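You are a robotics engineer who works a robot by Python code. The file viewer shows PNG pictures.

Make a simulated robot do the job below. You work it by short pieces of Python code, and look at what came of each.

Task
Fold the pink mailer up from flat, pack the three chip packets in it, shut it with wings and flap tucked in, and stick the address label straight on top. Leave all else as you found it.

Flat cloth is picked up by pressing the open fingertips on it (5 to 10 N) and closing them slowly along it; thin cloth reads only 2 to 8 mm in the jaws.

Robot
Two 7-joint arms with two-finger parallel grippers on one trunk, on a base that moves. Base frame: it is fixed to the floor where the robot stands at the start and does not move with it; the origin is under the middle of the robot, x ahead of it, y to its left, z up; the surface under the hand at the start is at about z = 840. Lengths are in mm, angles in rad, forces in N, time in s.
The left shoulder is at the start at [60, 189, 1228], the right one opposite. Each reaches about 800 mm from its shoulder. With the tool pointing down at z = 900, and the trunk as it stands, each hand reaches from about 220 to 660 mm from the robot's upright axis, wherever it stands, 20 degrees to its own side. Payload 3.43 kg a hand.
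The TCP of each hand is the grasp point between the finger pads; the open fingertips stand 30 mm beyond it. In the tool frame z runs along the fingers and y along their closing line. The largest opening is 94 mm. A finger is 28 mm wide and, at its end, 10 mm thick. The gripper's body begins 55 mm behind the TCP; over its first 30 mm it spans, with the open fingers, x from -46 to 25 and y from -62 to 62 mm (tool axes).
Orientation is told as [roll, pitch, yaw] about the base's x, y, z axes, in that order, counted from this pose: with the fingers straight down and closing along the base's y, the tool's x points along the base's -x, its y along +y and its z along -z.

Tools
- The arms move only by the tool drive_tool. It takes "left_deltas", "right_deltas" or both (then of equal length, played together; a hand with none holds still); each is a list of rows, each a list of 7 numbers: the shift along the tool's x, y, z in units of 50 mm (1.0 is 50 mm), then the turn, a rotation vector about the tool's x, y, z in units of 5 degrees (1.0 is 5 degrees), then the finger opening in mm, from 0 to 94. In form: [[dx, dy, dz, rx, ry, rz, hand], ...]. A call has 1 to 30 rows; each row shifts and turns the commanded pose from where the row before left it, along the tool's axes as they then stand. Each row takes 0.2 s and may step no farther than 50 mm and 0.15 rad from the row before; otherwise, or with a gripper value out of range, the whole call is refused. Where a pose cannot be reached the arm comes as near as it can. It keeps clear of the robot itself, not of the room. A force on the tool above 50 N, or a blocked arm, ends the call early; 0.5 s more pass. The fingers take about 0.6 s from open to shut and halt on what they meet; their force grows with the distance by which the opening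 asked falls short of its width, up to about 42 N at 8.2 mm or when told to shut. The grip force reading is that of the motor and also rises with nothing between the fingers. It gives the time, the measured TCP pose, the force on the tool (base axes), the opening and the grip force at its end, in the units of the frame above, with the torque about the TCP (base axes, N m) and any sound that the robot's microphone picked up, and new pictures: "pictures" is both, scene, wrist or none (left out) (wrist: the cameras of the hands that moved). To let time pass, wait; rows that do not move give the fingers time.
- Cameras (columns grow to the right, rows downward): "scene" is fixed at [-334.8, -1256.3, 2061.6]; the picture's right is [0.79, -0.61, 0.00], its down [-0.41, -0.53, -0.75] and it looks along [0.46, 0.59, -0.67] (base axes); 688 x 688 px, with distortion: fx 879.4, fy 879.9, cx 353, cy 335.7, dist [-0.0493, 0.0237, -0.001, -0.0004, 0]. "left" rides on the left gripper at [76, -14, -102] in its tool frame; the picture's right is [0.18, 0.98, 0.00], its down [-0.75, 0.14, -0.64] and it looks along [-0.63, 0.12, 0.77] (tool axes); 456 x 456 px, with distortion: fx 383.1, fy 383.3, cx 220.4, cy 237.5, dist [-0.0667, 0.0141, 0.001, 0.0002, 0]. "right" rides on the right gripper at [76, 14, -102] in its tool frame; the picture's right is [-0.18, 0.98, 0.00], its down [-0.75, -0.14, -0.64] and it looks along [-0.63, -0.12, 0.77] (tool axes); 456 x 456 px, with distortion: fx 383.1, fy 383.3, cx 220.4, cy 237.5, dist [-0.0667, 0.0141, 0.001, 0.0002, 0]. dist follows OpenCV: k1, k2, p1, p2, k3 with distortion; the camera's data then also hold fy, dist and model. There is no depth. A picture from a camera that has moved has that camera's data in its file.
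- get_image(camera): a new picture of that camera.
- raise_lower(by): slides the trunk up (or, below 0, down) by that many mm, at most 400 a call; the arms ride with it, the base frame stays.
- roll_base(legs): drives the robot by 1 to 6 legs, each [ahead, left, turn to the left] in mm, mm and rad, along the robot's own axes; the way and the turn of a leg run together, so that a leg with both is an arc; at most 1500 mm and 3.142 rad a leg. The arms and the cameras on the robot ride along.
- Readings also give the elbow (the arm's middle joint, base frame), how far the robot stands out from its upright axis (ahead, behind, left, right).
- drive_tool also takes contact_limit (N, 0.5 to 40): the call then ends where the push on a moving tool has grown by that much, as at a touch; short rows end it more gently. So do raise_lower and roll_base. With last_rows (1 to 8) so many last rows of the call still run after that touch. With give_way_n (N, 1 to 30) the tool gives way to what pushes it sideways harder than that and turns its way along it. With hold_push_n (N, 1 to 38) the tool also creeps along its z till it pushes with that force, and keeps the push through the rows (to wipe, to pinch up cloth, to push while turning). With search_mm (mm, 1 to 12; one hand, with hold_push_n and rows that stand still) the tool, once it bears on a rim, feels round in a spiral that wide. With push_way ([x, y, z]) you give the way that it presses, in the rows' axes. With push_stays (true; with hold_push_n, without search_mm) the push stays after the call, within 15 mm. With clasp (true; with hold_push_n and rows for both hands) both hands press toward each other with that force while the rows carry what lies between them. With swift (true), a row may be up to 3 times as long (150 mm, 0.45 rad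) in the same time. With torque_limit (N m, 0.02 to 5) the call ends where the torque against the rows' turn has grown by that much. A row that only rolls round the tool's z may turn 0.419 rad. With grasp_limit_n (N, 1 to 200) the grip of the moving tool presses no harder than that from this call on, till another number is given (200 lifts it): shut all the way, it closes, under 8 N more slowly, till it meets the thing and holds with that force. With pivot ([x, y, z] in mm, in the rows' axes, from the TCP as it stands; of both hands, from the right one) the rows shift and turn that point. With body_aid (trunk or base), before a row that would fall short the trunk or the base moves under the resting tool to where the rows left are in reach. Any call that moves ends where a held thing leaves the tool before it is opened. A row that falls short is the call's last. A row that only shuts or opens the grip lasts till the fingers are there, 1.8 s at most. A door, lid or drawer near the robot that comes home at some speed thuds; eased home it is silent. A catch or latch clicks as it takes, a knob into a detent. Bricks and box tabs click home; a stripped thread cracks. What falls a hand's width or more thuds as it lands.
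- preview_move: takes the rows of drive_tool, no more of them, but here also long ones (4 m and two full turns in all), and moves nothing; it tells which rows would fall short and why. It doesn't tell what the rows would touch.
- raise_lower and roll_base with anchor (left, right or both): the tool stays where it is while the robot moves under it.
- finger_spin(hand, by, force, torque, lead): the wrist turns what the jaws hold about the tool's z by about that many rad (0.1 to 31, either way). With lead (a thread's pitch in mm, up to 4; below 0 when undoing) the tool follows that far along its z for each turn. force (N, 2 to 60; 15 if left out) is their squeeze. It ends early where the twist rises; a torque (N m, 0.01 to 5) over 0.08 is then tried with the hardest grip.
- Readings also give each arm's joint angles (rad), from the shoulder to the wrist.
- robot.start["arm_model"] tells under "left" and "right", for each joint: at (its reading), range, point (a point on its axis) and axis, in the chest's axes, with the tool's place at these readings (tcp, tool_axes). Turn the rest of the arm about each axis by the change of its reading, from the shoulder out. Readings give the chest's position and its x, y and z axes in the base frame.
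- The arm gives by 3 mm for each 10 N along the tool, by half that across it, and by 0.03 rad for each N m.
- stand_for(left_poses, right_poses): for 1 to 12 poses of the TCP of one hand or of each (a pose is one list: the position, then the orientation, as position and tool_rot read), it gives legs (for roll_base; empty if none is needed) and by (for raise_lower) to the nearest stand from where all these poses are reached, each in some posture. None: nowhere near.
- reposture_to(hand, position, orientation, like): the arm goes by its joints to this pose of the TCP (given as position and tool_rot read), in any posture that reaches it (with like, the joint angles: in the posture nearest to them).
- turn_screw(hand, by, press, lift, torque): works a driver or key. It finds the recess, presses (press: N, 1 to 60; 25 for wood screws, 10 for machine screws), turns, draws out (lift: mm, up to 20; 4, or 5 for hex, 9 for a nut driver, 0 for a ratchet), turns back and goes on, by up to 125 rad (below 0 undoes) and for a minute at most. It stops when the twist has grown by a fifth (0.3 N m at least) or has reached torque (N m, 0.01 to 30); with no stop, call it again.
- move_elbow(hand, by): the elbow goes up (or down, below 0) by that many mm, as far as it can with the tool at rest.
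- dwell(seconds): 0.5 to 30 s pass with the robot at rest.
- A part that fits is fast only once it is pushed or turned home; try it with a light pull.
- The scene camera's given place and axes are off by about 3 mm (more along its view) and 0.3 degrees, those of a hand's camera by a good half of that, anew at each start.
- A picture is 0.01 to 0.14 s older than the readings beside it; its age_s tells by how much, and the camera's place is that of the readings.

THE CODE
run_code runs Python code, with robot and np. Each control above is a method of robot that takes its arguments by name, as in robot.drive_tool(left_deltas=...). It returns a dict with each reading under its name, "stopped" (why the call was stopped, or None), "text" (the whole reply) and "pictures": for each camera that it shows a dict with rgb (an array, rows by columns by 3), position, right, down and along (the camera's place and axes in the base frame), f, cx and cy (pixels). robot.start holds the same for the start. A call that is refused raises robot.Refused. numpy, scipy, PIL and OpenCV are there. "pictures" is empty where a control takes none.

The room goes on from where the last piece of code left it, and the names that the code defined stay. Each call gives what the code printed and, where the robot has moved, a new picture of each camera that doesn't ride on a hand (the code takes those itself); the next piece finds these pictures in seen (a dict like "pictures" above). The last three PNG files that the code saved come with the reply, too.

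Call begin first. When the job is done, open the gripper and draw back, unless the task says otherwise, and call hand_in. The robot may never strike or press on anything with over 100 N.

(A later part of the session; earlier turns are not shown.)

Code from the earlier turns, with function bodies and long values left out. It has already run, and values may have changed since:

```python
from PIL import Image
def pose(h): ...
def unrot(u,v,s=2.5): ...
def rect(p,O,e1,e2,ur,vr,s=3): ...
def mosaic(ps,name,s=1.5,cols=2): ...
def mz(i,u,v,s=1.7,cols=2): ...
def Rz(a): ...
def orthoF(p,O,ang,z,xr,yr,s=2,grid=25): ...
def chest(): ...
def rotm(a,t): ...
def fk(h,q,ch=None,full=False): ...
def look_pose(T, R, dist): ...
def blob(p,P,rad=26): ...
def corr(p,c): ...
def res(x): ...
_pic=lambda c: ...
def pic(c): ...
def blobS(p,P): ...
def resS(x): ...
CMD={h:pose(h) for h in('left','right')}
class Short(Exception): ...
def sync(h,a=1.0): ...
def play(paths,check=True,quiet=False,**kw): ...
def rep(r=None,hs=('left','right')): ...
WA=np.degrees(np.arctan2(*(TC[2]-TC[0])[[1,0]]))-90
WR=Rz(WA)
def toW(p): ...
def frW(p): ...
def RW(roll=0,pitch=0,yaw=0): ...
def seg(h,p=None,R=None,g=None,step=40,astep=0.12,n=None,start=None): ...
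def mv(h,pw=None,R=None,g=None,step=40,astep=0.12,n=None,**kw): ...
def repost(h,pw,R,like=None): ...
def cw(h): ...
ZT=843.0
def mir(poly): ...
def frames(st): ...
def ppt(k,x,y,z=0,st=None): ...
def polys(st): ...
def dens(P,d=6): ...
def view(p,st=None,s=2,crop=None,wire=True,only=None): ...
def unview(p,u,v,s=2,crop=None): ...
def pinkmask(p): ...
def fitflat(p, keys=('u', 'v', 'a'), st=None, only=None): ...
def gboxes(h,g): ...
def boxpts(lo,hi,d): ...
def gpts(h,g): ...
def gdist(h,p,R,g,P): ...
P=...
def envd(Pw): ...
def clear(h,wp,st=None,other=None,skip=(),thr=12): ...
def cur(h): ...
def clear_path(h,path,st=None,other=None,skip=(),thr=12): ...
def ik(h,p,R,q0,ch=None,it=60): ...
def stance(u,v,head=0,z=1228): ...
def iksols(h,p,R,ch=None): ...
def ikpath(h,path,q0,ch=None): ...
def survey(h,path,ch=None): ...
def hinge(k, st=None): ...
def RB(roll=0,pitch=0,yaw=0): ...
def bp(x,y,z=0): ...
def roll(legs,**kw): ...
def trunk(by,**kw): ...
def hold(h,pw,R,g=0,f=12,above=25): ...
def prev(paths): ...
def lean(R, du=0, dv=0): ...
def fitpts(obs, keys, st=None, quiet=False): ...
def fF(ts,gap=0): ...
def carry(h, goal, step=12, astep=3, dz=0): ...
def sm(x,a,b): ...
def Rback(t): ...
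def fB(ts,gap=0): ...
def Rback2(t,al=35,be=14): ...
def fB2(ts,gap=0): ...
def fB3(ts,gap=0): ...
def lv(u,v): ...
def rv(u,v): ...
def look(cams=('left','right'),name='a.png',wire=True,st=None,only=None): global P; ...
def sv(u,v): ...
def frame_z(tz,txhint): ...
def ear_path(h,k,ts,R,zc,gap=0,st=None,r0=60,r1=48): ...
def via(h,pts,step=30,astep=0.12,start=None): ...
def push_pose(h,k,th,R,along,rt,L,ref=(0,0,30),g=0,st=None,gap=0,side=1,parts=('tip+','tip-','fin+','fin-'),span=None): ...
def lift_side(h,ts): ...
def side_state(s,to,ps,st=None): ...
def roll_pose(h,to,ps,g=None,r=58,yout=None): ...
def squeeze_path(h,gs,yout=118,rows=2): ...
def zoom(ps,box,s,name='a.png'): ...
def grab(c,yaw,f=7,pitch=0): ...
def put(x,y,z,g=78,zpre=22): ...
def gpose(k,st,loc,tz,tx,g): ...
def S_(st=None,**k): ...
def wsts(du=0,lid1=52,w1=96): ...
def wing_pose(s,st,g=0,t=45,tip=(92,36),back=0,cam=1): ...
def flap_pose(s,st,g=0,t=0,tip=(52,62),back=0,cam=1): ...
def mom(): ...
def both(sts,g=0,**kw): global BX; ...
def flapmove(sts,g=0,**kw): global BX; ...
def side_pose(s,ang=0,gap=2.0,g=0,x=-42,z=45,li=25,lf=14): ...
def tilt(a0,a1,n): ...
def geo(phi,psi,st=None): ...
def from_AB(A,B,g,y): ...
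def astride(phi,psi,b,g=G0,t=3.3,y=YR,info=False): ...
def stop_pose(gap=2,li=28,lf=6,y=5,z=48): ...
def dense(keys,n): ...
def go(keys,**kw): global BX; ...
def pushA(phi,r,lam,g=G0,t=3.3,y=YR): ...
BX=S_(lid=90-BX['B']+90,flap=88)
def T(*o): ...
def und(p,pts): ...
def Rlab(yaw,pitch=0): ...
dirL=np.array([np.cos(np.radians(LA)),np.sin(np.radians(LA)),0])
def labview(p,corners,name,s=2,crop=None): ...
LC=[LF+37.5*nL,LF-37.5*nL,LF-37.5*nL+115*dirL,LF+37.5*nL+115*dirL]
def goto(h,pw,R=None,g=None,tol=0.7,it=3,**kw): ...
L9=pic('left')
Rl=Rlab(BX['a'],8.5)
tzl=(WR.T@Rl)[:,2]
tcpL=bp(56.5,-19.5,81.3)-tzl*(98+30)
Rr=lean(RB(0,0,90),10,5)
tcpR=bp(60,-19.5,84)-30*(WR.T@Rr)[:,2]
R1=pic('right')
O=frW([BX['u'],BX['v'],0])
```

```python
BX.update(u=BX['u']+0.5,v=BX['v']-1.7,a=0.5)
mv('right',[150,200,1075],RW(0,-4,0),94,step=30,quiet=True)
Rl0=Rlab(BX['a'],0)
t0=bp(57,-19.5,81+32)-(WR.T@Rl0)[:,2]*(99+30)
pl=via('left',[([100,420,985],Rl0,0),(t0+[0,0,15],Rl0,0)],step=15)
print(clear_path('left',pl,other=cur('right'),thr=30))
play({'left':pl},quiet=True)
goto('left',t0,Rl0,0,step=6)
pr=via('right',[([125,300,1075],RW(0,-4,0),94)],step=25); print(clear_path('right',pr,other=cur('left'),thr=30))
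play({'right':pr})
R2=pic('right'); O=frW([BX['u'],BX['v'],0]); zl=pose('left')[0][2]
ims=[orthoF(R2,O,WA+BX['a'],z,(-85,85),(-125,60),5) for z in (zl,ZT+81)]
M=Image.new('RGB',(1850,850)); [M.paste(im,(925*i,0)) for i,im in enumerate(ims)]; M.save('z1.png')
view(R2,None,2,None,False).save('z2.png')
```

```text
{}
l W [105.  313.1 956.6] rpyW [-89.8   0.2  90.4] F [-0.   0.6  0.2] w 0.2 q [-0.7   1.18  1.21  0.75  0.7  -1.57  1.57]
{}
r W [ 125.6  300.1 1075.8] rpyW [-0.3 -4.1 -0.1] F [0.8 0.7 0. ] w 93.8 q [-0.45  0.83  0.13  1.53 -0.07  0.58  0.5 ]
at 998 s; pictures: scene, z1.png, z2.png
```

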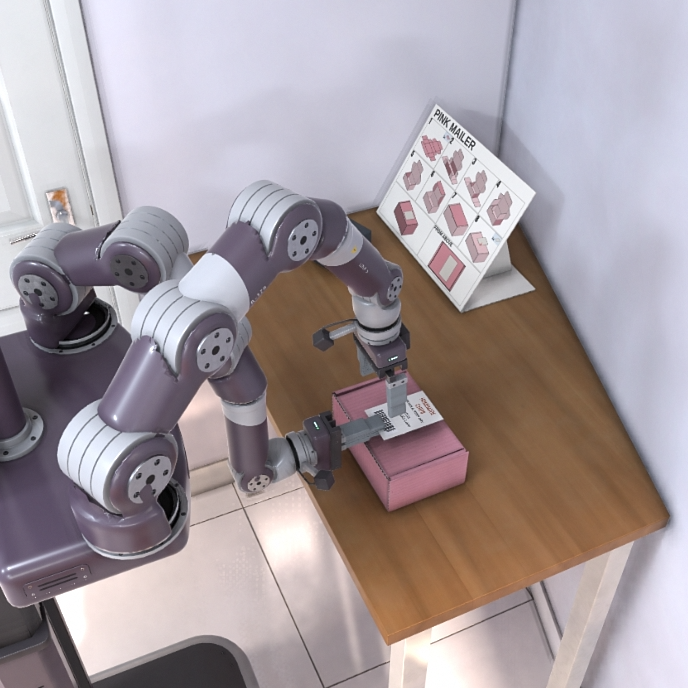

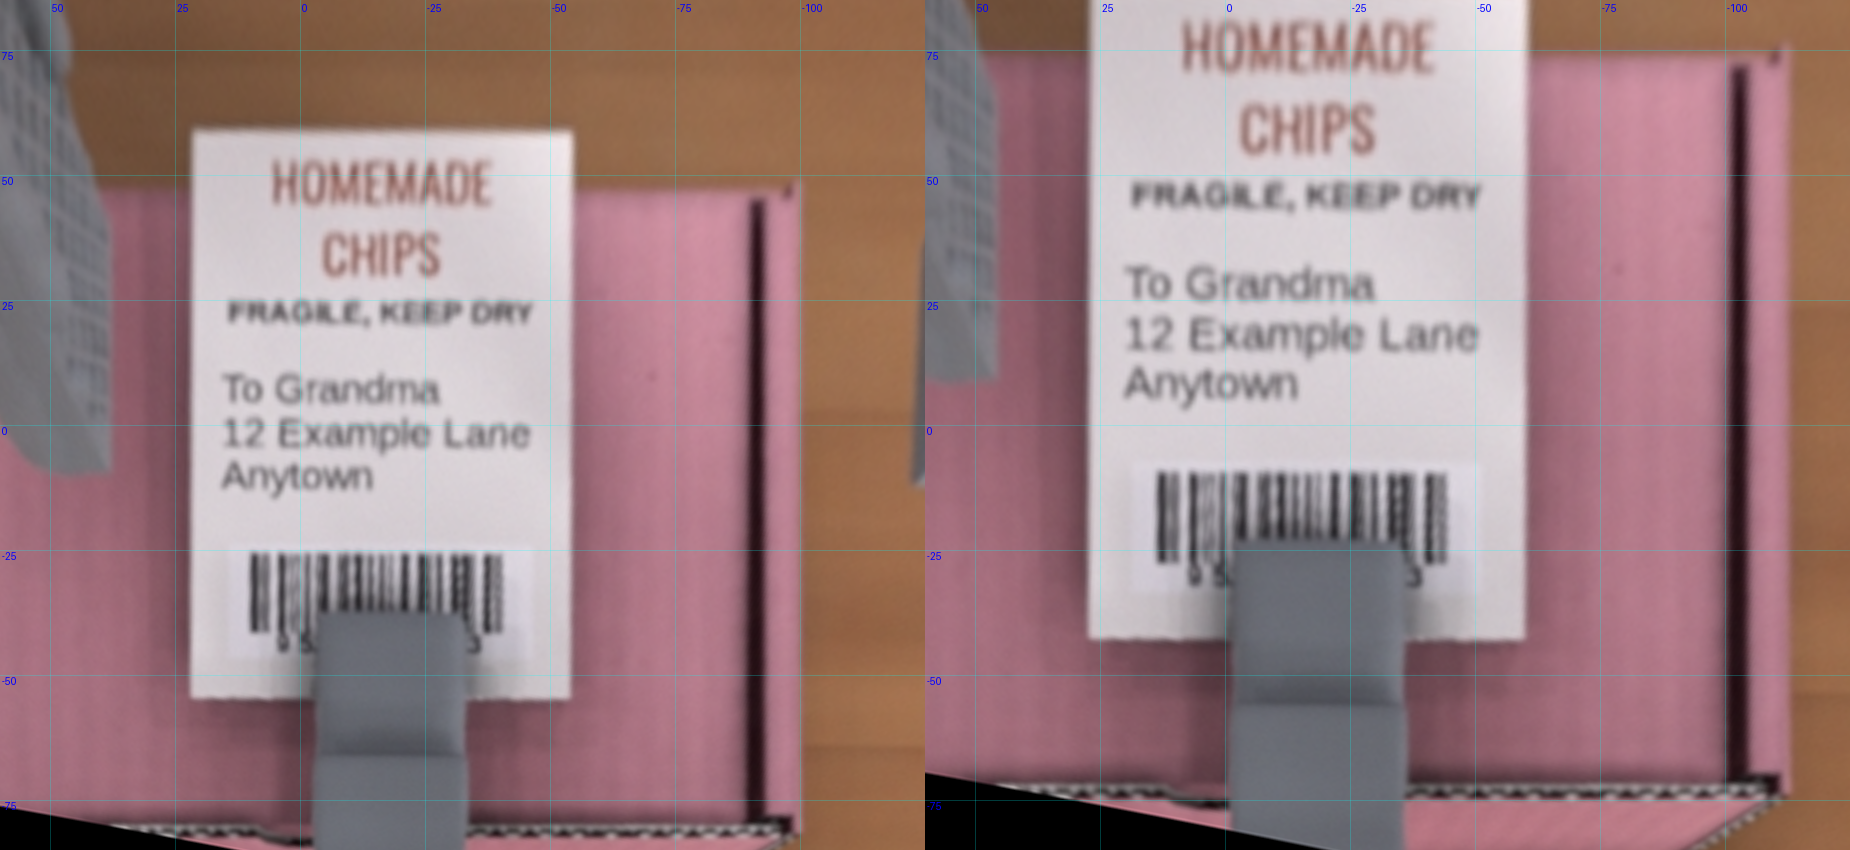

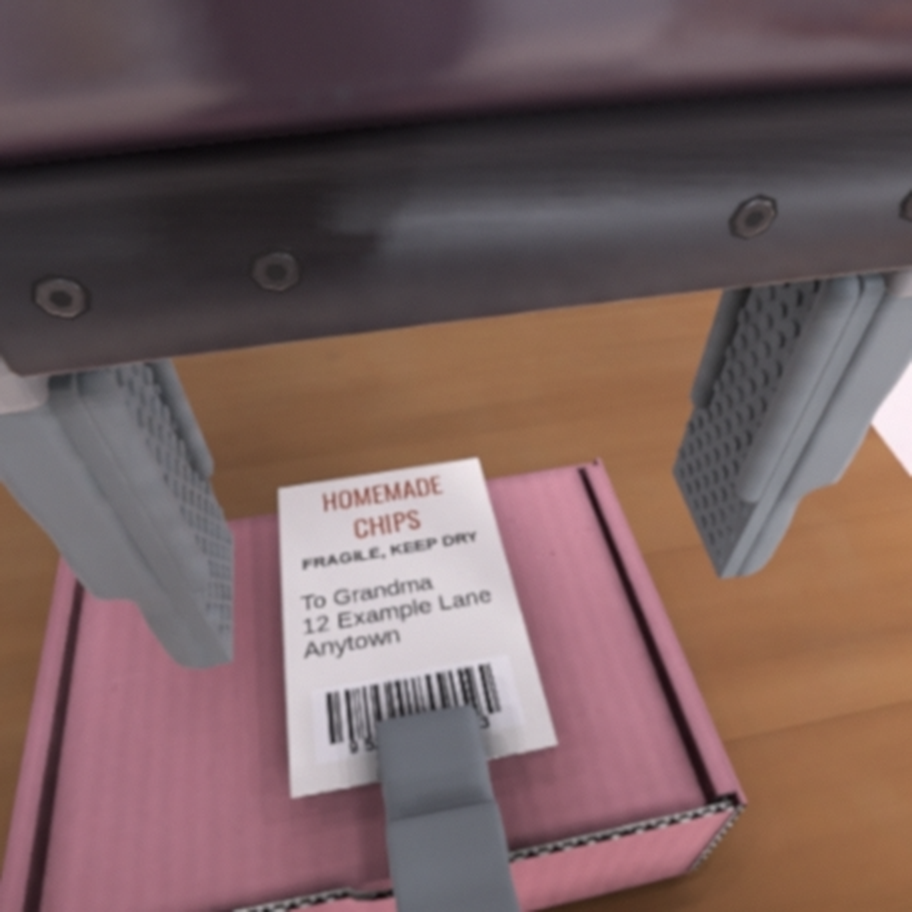

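```python
pL,RLm=pose('left'); far=toW(pL)+131*(WR.T@RLm)[:,2]+Rz(BX['a'])@[-2.6,-2.3,0]
Rl=Rlab(BX['a']+0.1,8.5); tzl=(WR.T@Rl)[:,2]
def lab_tcp(z): return np.array([far[0],far[1],ZT+z])-131*tzl
goto('left',lab_tcp(89),Rl,0,step=5,astep=0.04)
print(lab_tcp(89))
r=mv('left',cw('left')+[0,0,-9.5],step=0.7,contact_limit=2)
pL,RLm=pose('left'); print('far edge',(toW(pL)+131*(WR.T@RLm)[:,2]-bp(0,0)).round(1)); mom()
look(wire=False)
```

```text
l W [102.5 309.6 951.9] rpyW [-81.5  -0.1  90.7] F [ 0.5 -0.6 -0.7] w 0.2 q [-0.71  1.05  1.24  0.85  0.72 -1.43  1.57]
[103.44 310.34 951.36]
l W [102.9 310.1 940.8] rpyW [-81.8   0.   90.8] F [-0.2  0.5  1.2] w 0.2 q [-0.71  1.11  1.22  0.82  0.72 -1.43  1.57]
far edge [ 56.3 -21.1  79.2]
  M [array([-0.01,  0.01, -0.02]), array([-0.03, -0.14,  0.07])] grip 0.0 35.9
at 1004 s; pictures: scene, a.png, w_a.png
```

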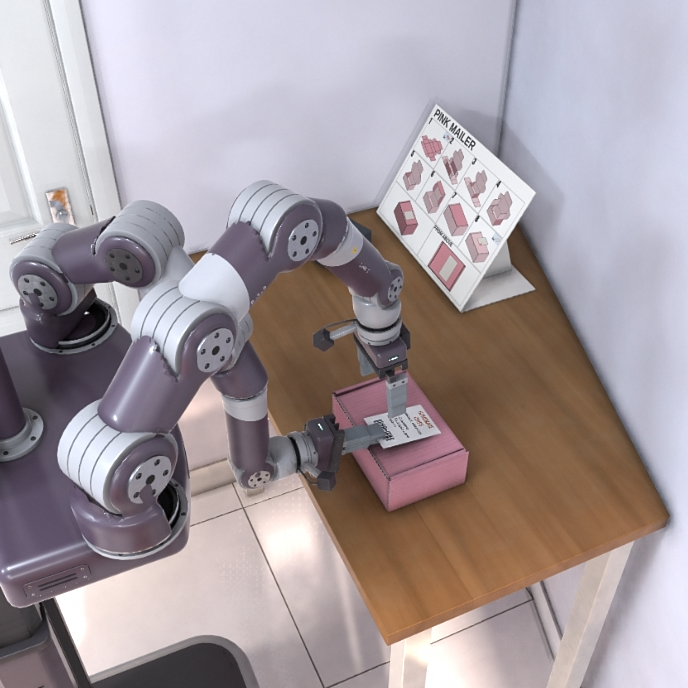

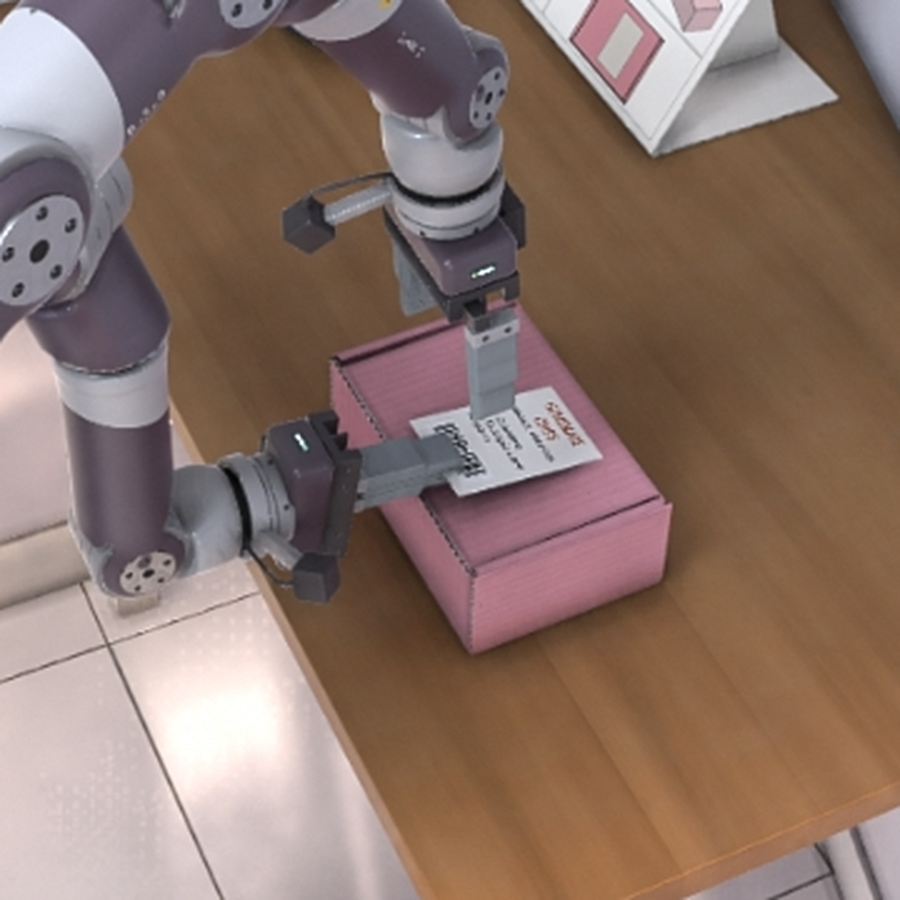

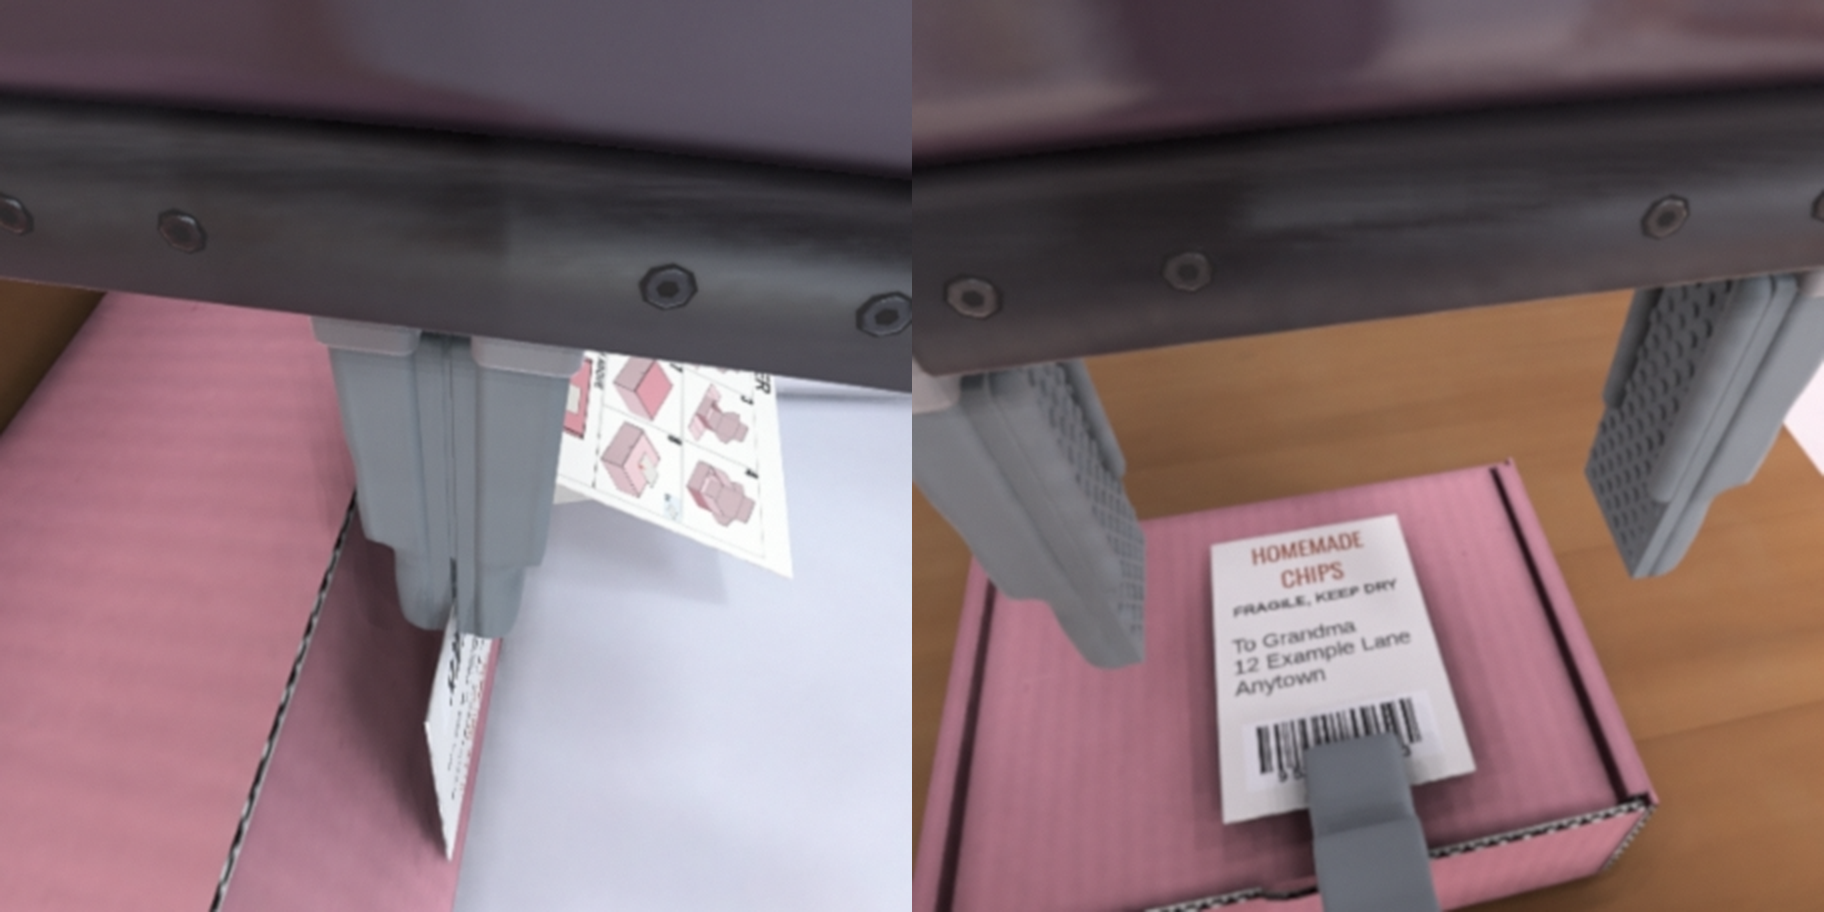

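```python
orthoF(P['right'],O,WA+BX['a'],ZT+81,(-85,85),(-125,60),5).save('z1.png')
Rr=lean(RB(0,0,90),6,0); Rw=WR.T@Rr
# the lowest edge of the leaning fingertips is their far edge; put it 4 mm inside the label's far edge
pts=np.vstack([boxpts(*gboxes('right',0)[b],30) for b in('tip+','tip-')])@Rw.T
print(pts[np.argsort(pts[:,2])[:4]].round(1))
print([ (Rw@np.array([0,y,30])).round(1) for y in (-10,10)])
```

```text
[[ -6.9  13.9 -30.9]
 [ -6.7 -14.1 -30.9]
 [  3.   14.  -29.8]
 [  3.   14.  -29.8]]
[array([ 13.1,   0.1, -28.8]), array([ -6.8,  -0.1, -30.9])]
at 1004 s; pictures: z1.png
```

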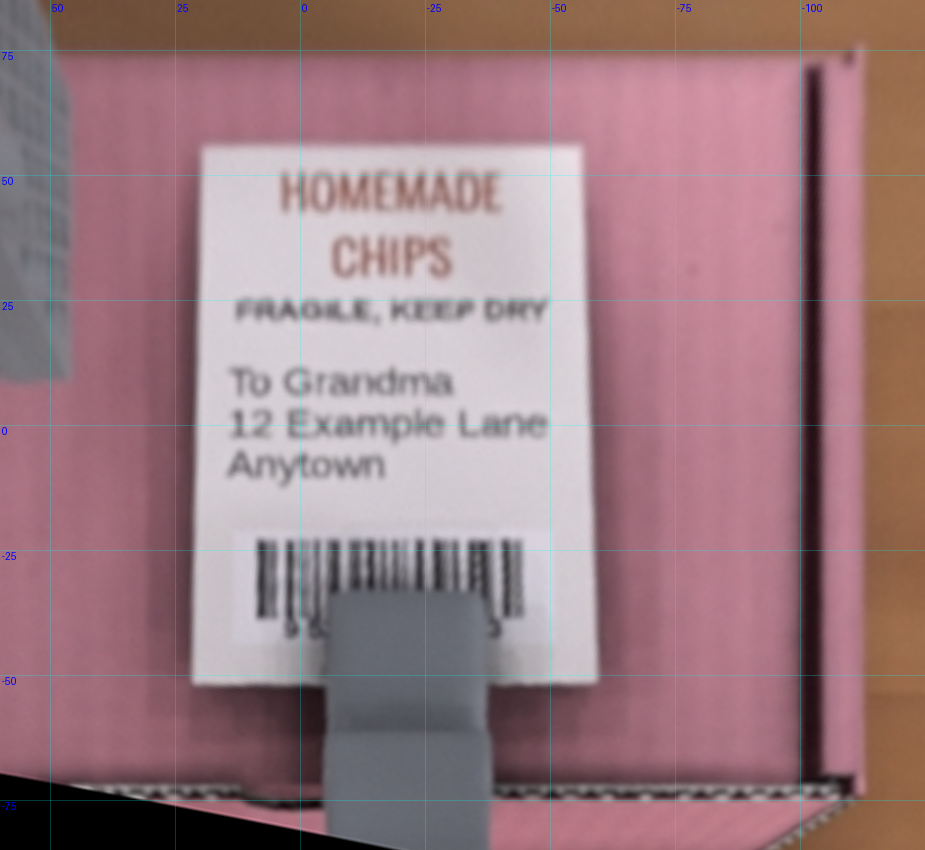

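```python
tr=bp(40+6.8,-18.5,84+30.9)
pr=via('right',[([190,290,1060],Rr,0),(tr+[0,0,30],Rr,0),(tr+[0,0,5],Rr,0)],step=20,astep=0.14)
print(clear_path('right',pr,other=cur('left'),thr=25))
play({'right':pr})
r=mv('right',cw('right')+[0,0,-10],step=0.8,contact_limit=2)
print('tip z',toW(pose('right')[0])[2]-30.9-ZT)
r=mv('right',n=4,hold_push_n=3,push_stays=True,push_way=[float(a) for a in Rr.T@[0,0,-1]]); rep(None,('left',)); mom()
print('tip z',toW(pose('right')[0])[2]-30.9-ZT)
look(wire=False)
```

```text
{'lid': (9.2, 18, 'tip+'), 'B': (15.5, 18, 'tip-')}
r W [222.6 314.7 962.1] rpyW [-5.7 -0.2 90.5] F [ 0.7 -0.2  0.5] w 0.1 q [-0.4   1.43 -0.01  0.85 -0.05  0.77 -1.15]
r W [222.4 314.5 957.1] rpyW [-5.9 -0.2 90.5] F [0.2 1.6 0.8] w 0.1 q [-0.4   1.45 -0.01  0.84 -0.05  0.76 -1.15]
  > stopped in row 11 (right hand): the force on the tool changed by as much as was asked; the commanded pose now lies on the row's line, as far along as the tool got
tip z 83.20000000000005
r W [222.8 314.2 956.8] rpyW [-5.8 -0.2 90.5] F [-0.9 -1.1  2.4] w 0.1 q [-0.39  1.45 -0.01  0.83 -0.05  0.77 -1.15]
l W [102.8 310.6 940.6] rpyW [-82.    0.1  90.5] F [ 0.1  0.1 -0.1] w 0.2 q [-0.7   1.11  1.22  0.81  0.72 -1.44  1.57]
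  M [array([-0.02,  0.06, -0.01]), array([-0.02, -0.1 , -0.06])] grip 33.0 36.2
tip z 82.89999999999998
at 1012 s; pictures: scene, a.png, w_a.png
```

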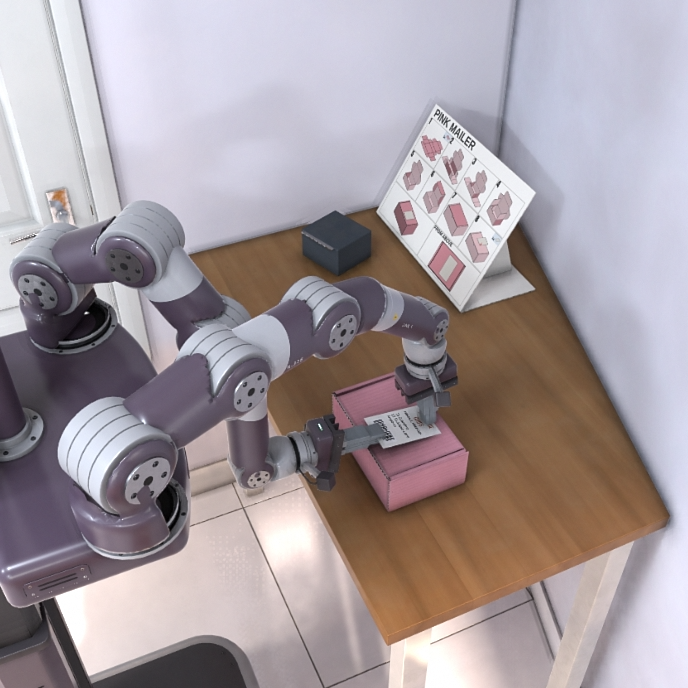

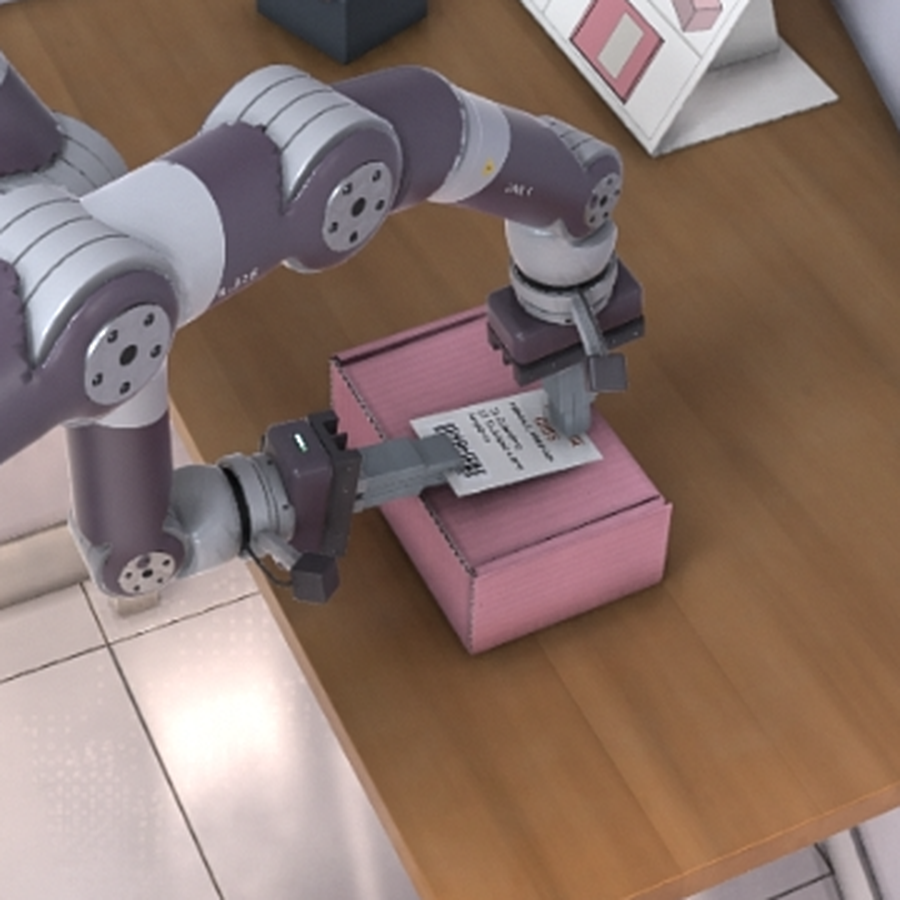

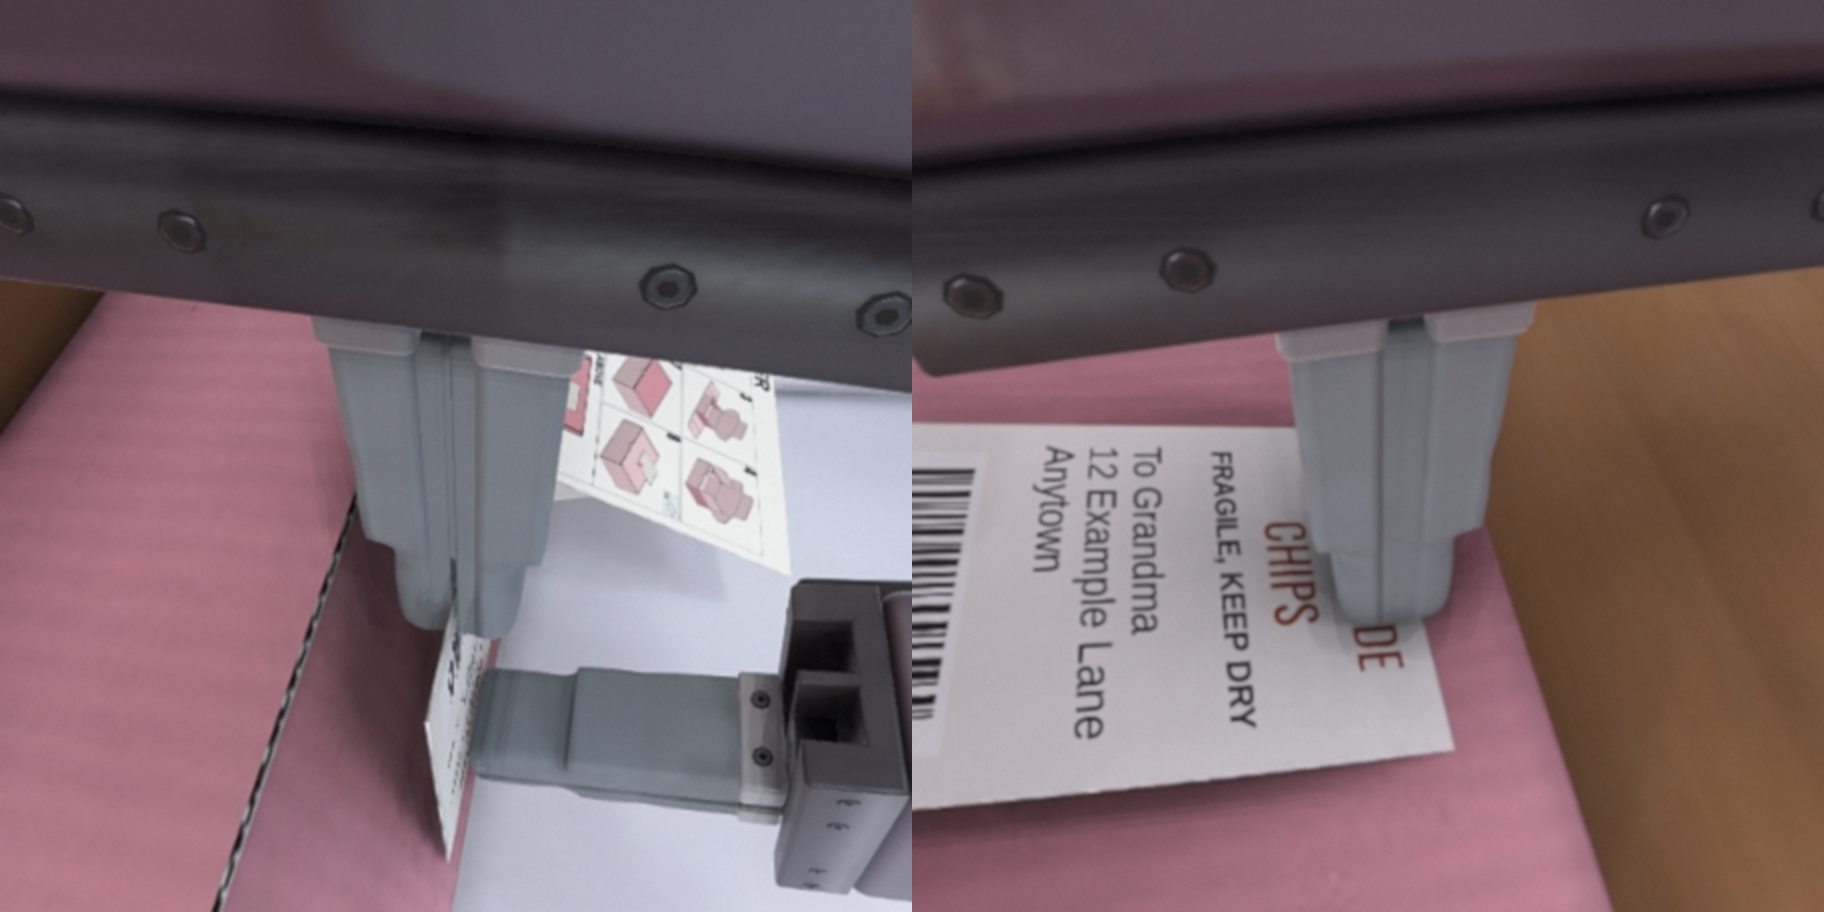

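```python
Pb=dict(P)
p0=cw('left'); R0=CMD['left'][1]
play({'left':[(frW(p0+[0,0,dz]),R0,8) for dz in (0.5,2,3.5,3.5,3.5)]})
r=mv('left',p0+[-6,0,3.5],step=1.5); rep(None,('right',))
look(wire=False)
```

```text
l W [101.5 308.4 943. ] rpyW [-81.9   0.1  90.5] F [ 0.4 -0.   0.7] w 8.0 q [-0.71  1.1   1.23  0.82  0.72 -1.44  1.57]
l W [ 97.1 310.4 945. ] rpyW [-81.9   0.1  90.5] F [ 0.4 -0.7 -0.5] w 8.0 q [-0.72  1.09  1.24  0.83  0.73 -1.44  1.58]
r W [222.9 314.8 955.4] rpyW [-5.8 -0.2 90.4] F [0.3 0.6 3.9] w 0.1 q [-0.39  1.45 -0.01  0.84 -0.05  0.76 -1.15]
at 1014 s; pictures: scene, a.png, w_a.png
```

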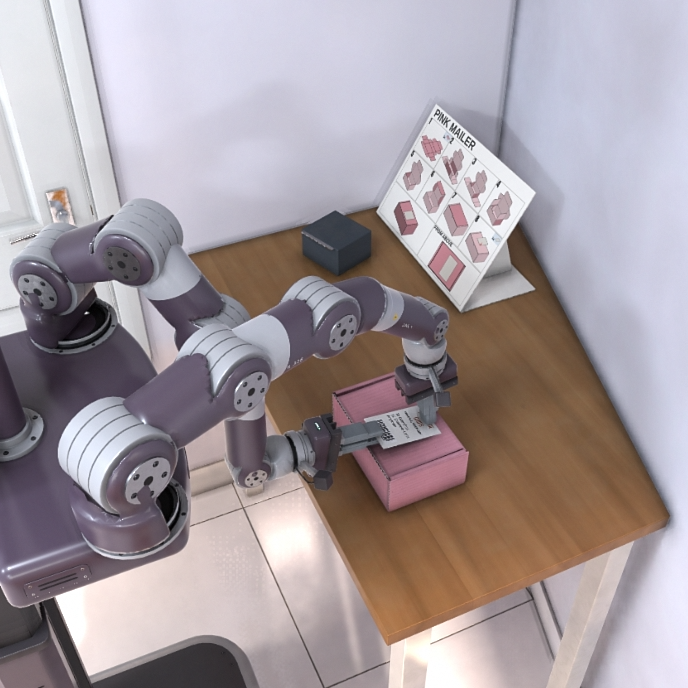

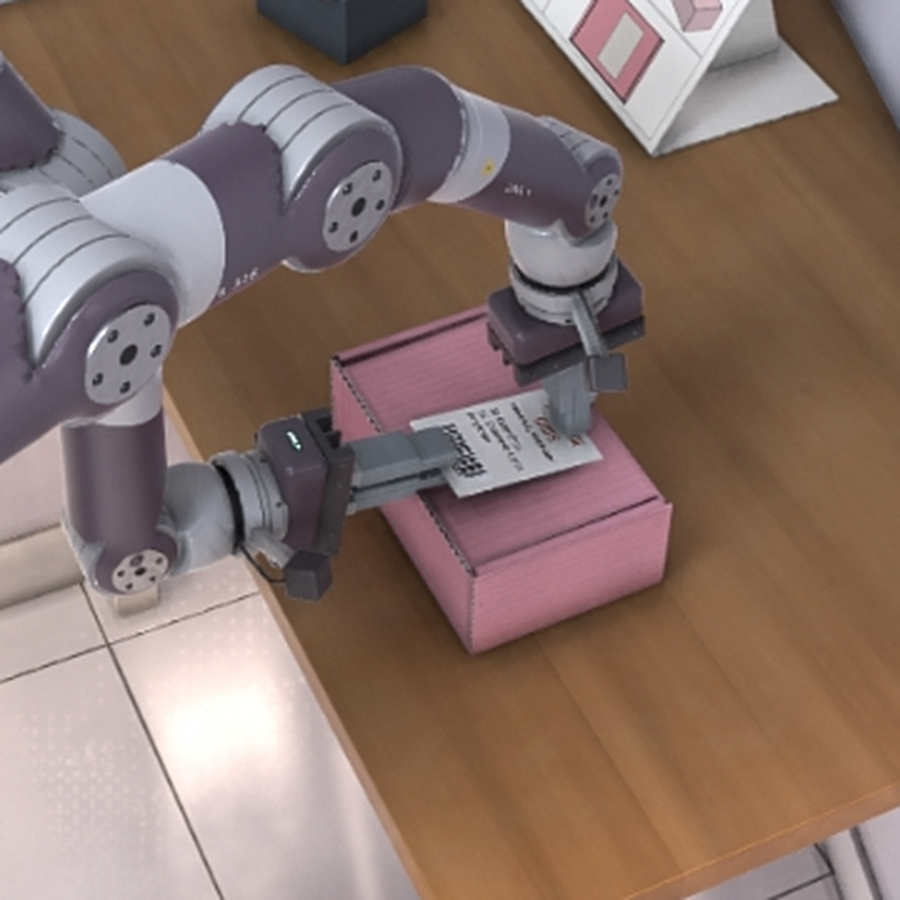

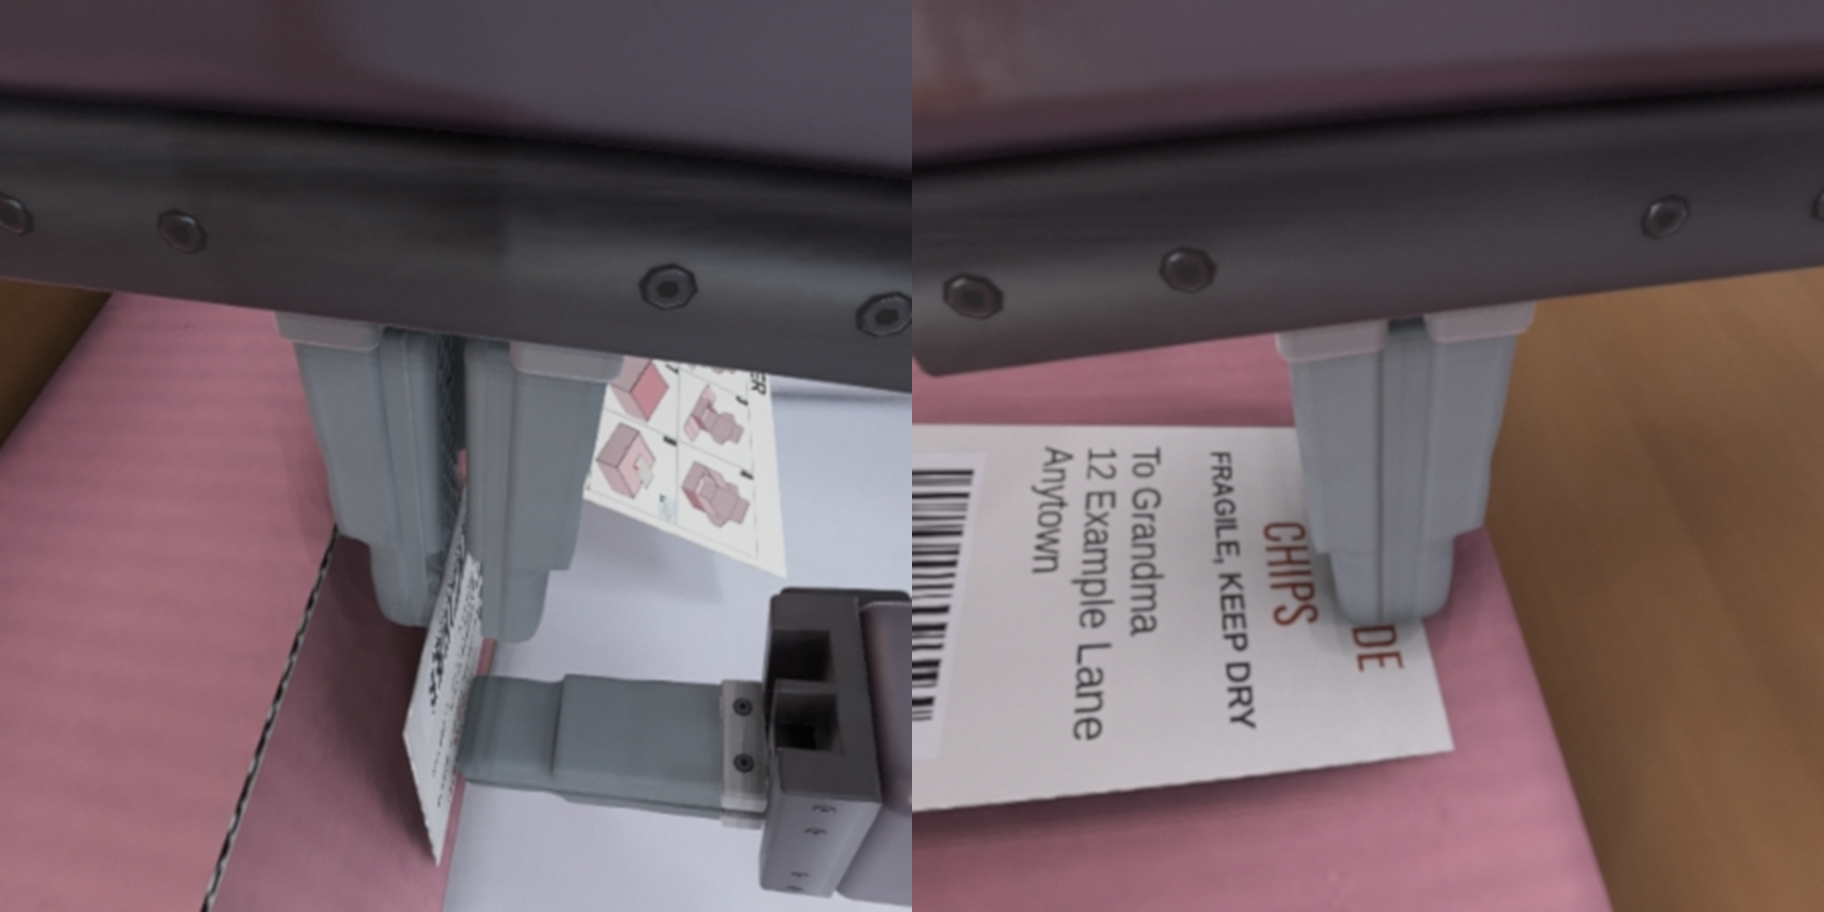

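```python
r=mv('left',p0+[-22,0,2.2],step=1.2); rep(None,('right',))
r=mv('left',p0+[-45,0,6],step=6); rep(None,('right',))
look(wire=False)
```

```text
l W [ 81.  311.1 944.3] rpyW [-81.9   0.1  90.5] F [-1.   0.6  0.8] w 8.0 q [-0.76  1.07  1.26  0.85  0.77 -1.47  1.61]
r W [224.  314.7 953.7] rpyW [-5.8 -0.2 90.4] F [-0.2  1.8  2.8] w 0.1 q [-0.39  1.46 -0.01  0.83 -0.05  0.77 -1.15]
l W [ 57.7 312.4 948.4] rpyW [-81.9   0.1  90.5] F [-0.   1.  -0.2] w 8.0 q [-0.83  1.04  1.31  0.89  0.83 -1.49  1.64]
r W [224.  314.7 953.7] rpyW [-5.8 -0.3 90.4] F [-0.5  0.4  3.4] w 0.1 q [-0.39  1.46 -0.01  0.83 -0.05  0.77 -1.15]
at 1018 s; pictures: scene, a.png, w_a.png
```

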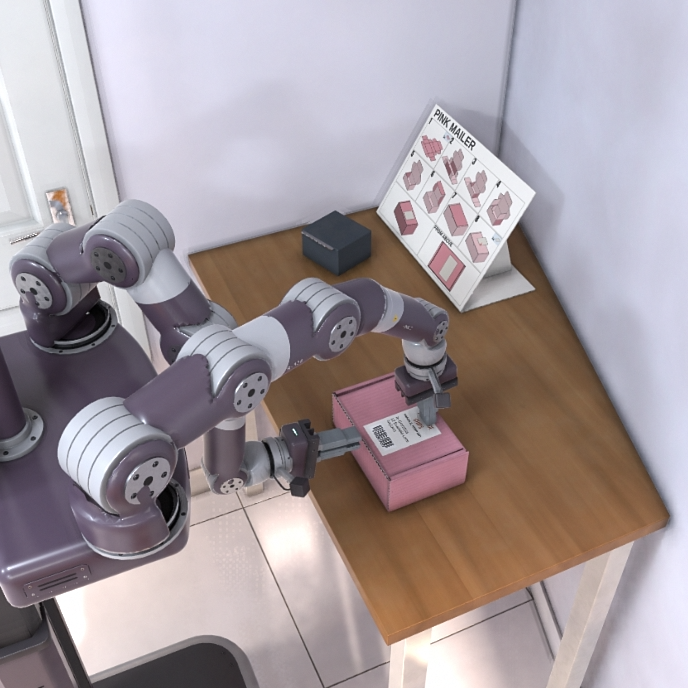

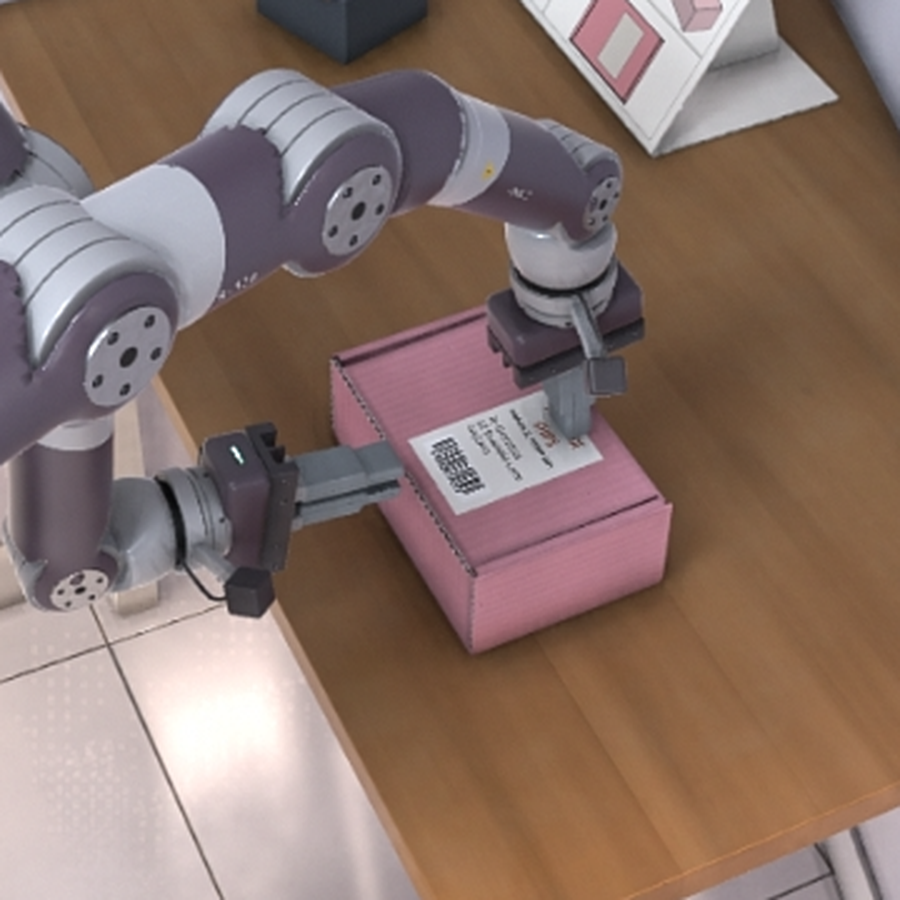

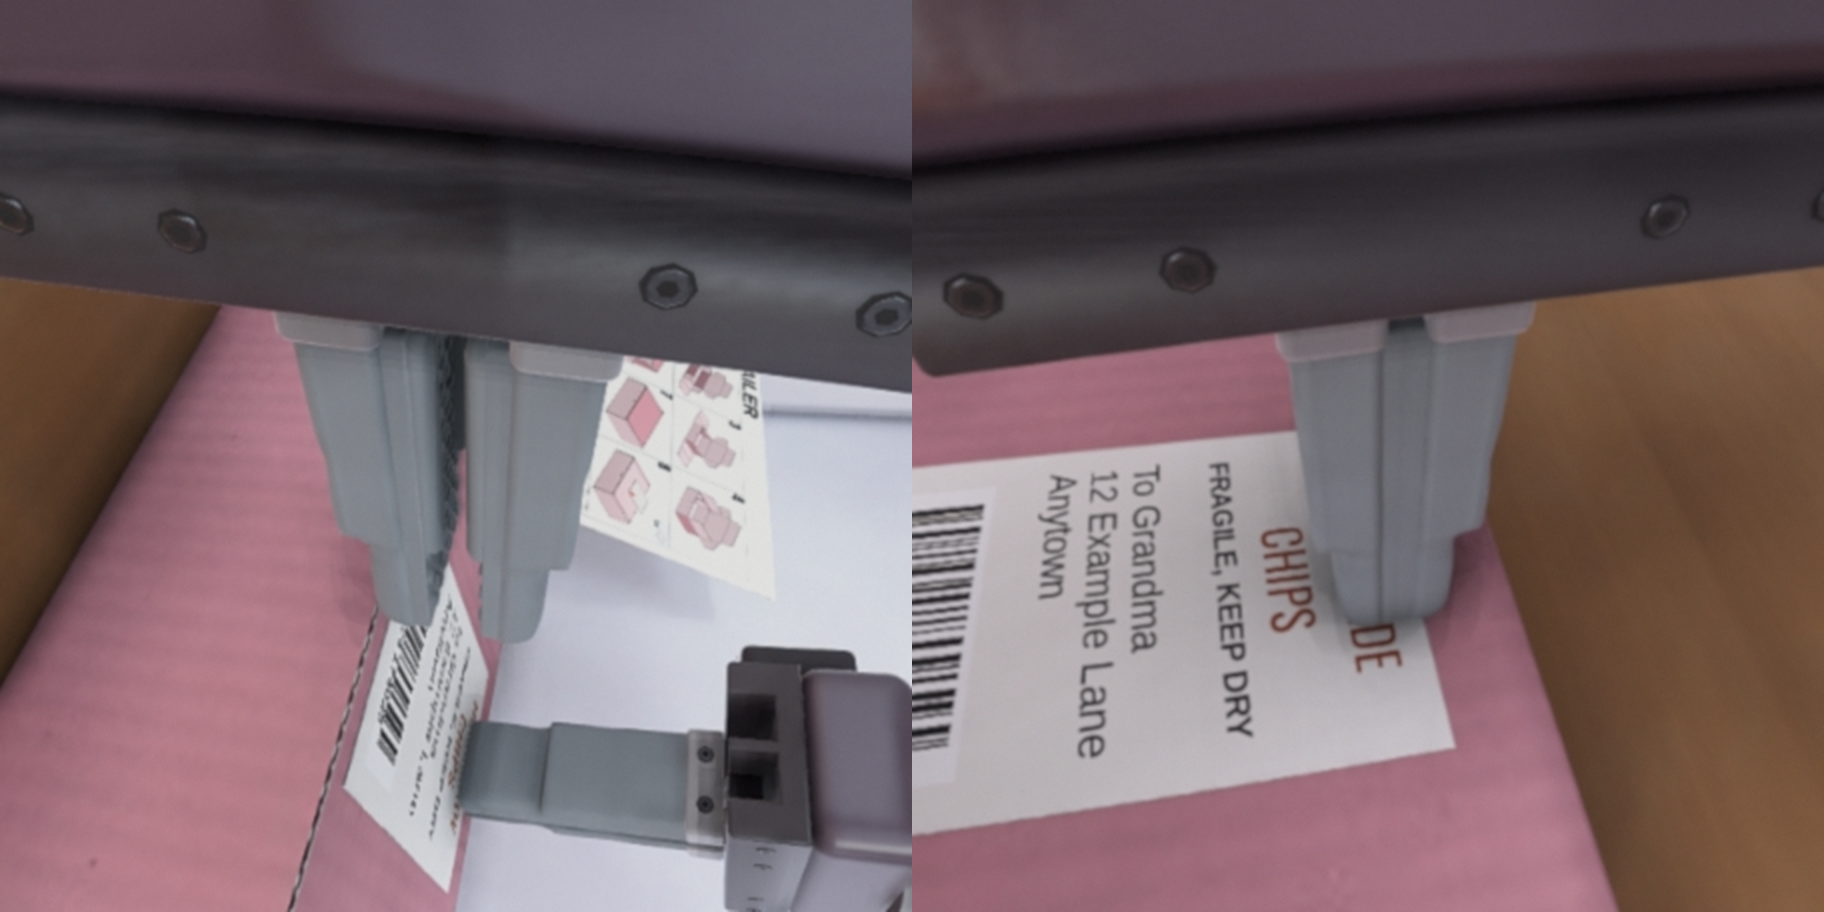

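```python
mv('right',cw('right')+[0,0,12],step=4,quiet=True)
play({'left':via('left',[(cw('left')+[0,20,40],None,None),([70,520,1000],Rlab(0,0),40)],step=20)})
play({'right':via('right',[(cw('right')+[-20,0,40],None,None),([115,318,1040],RW(0,-4,0),94)],step=25,astep=0.14)})
R3=pic('right')
orthoF(R3,O,WA+BX['a'],ZT+79.5,(-85,85),(-125,125),5).save('z1.png')
```

```text
l W [ 70.4 521.8 999.8] rpyW [-90.   -0.1  89.9] F [ 0.3 -0.5  0. ] w 40.2 q [ 0.23  0.86  1.5   1.03 -0.23 -1.82  1.51]
r W [ 113.9  319.3 1037.3] rpyW [-0.1 -4.2 -0.1] F [-0.3 -0.4  0. ] w 93.8 q [-0.49  0.86  0.24  1.45 -0.07  0.52  0.55]
at 1026 s; pictures: scene, z1.png
```

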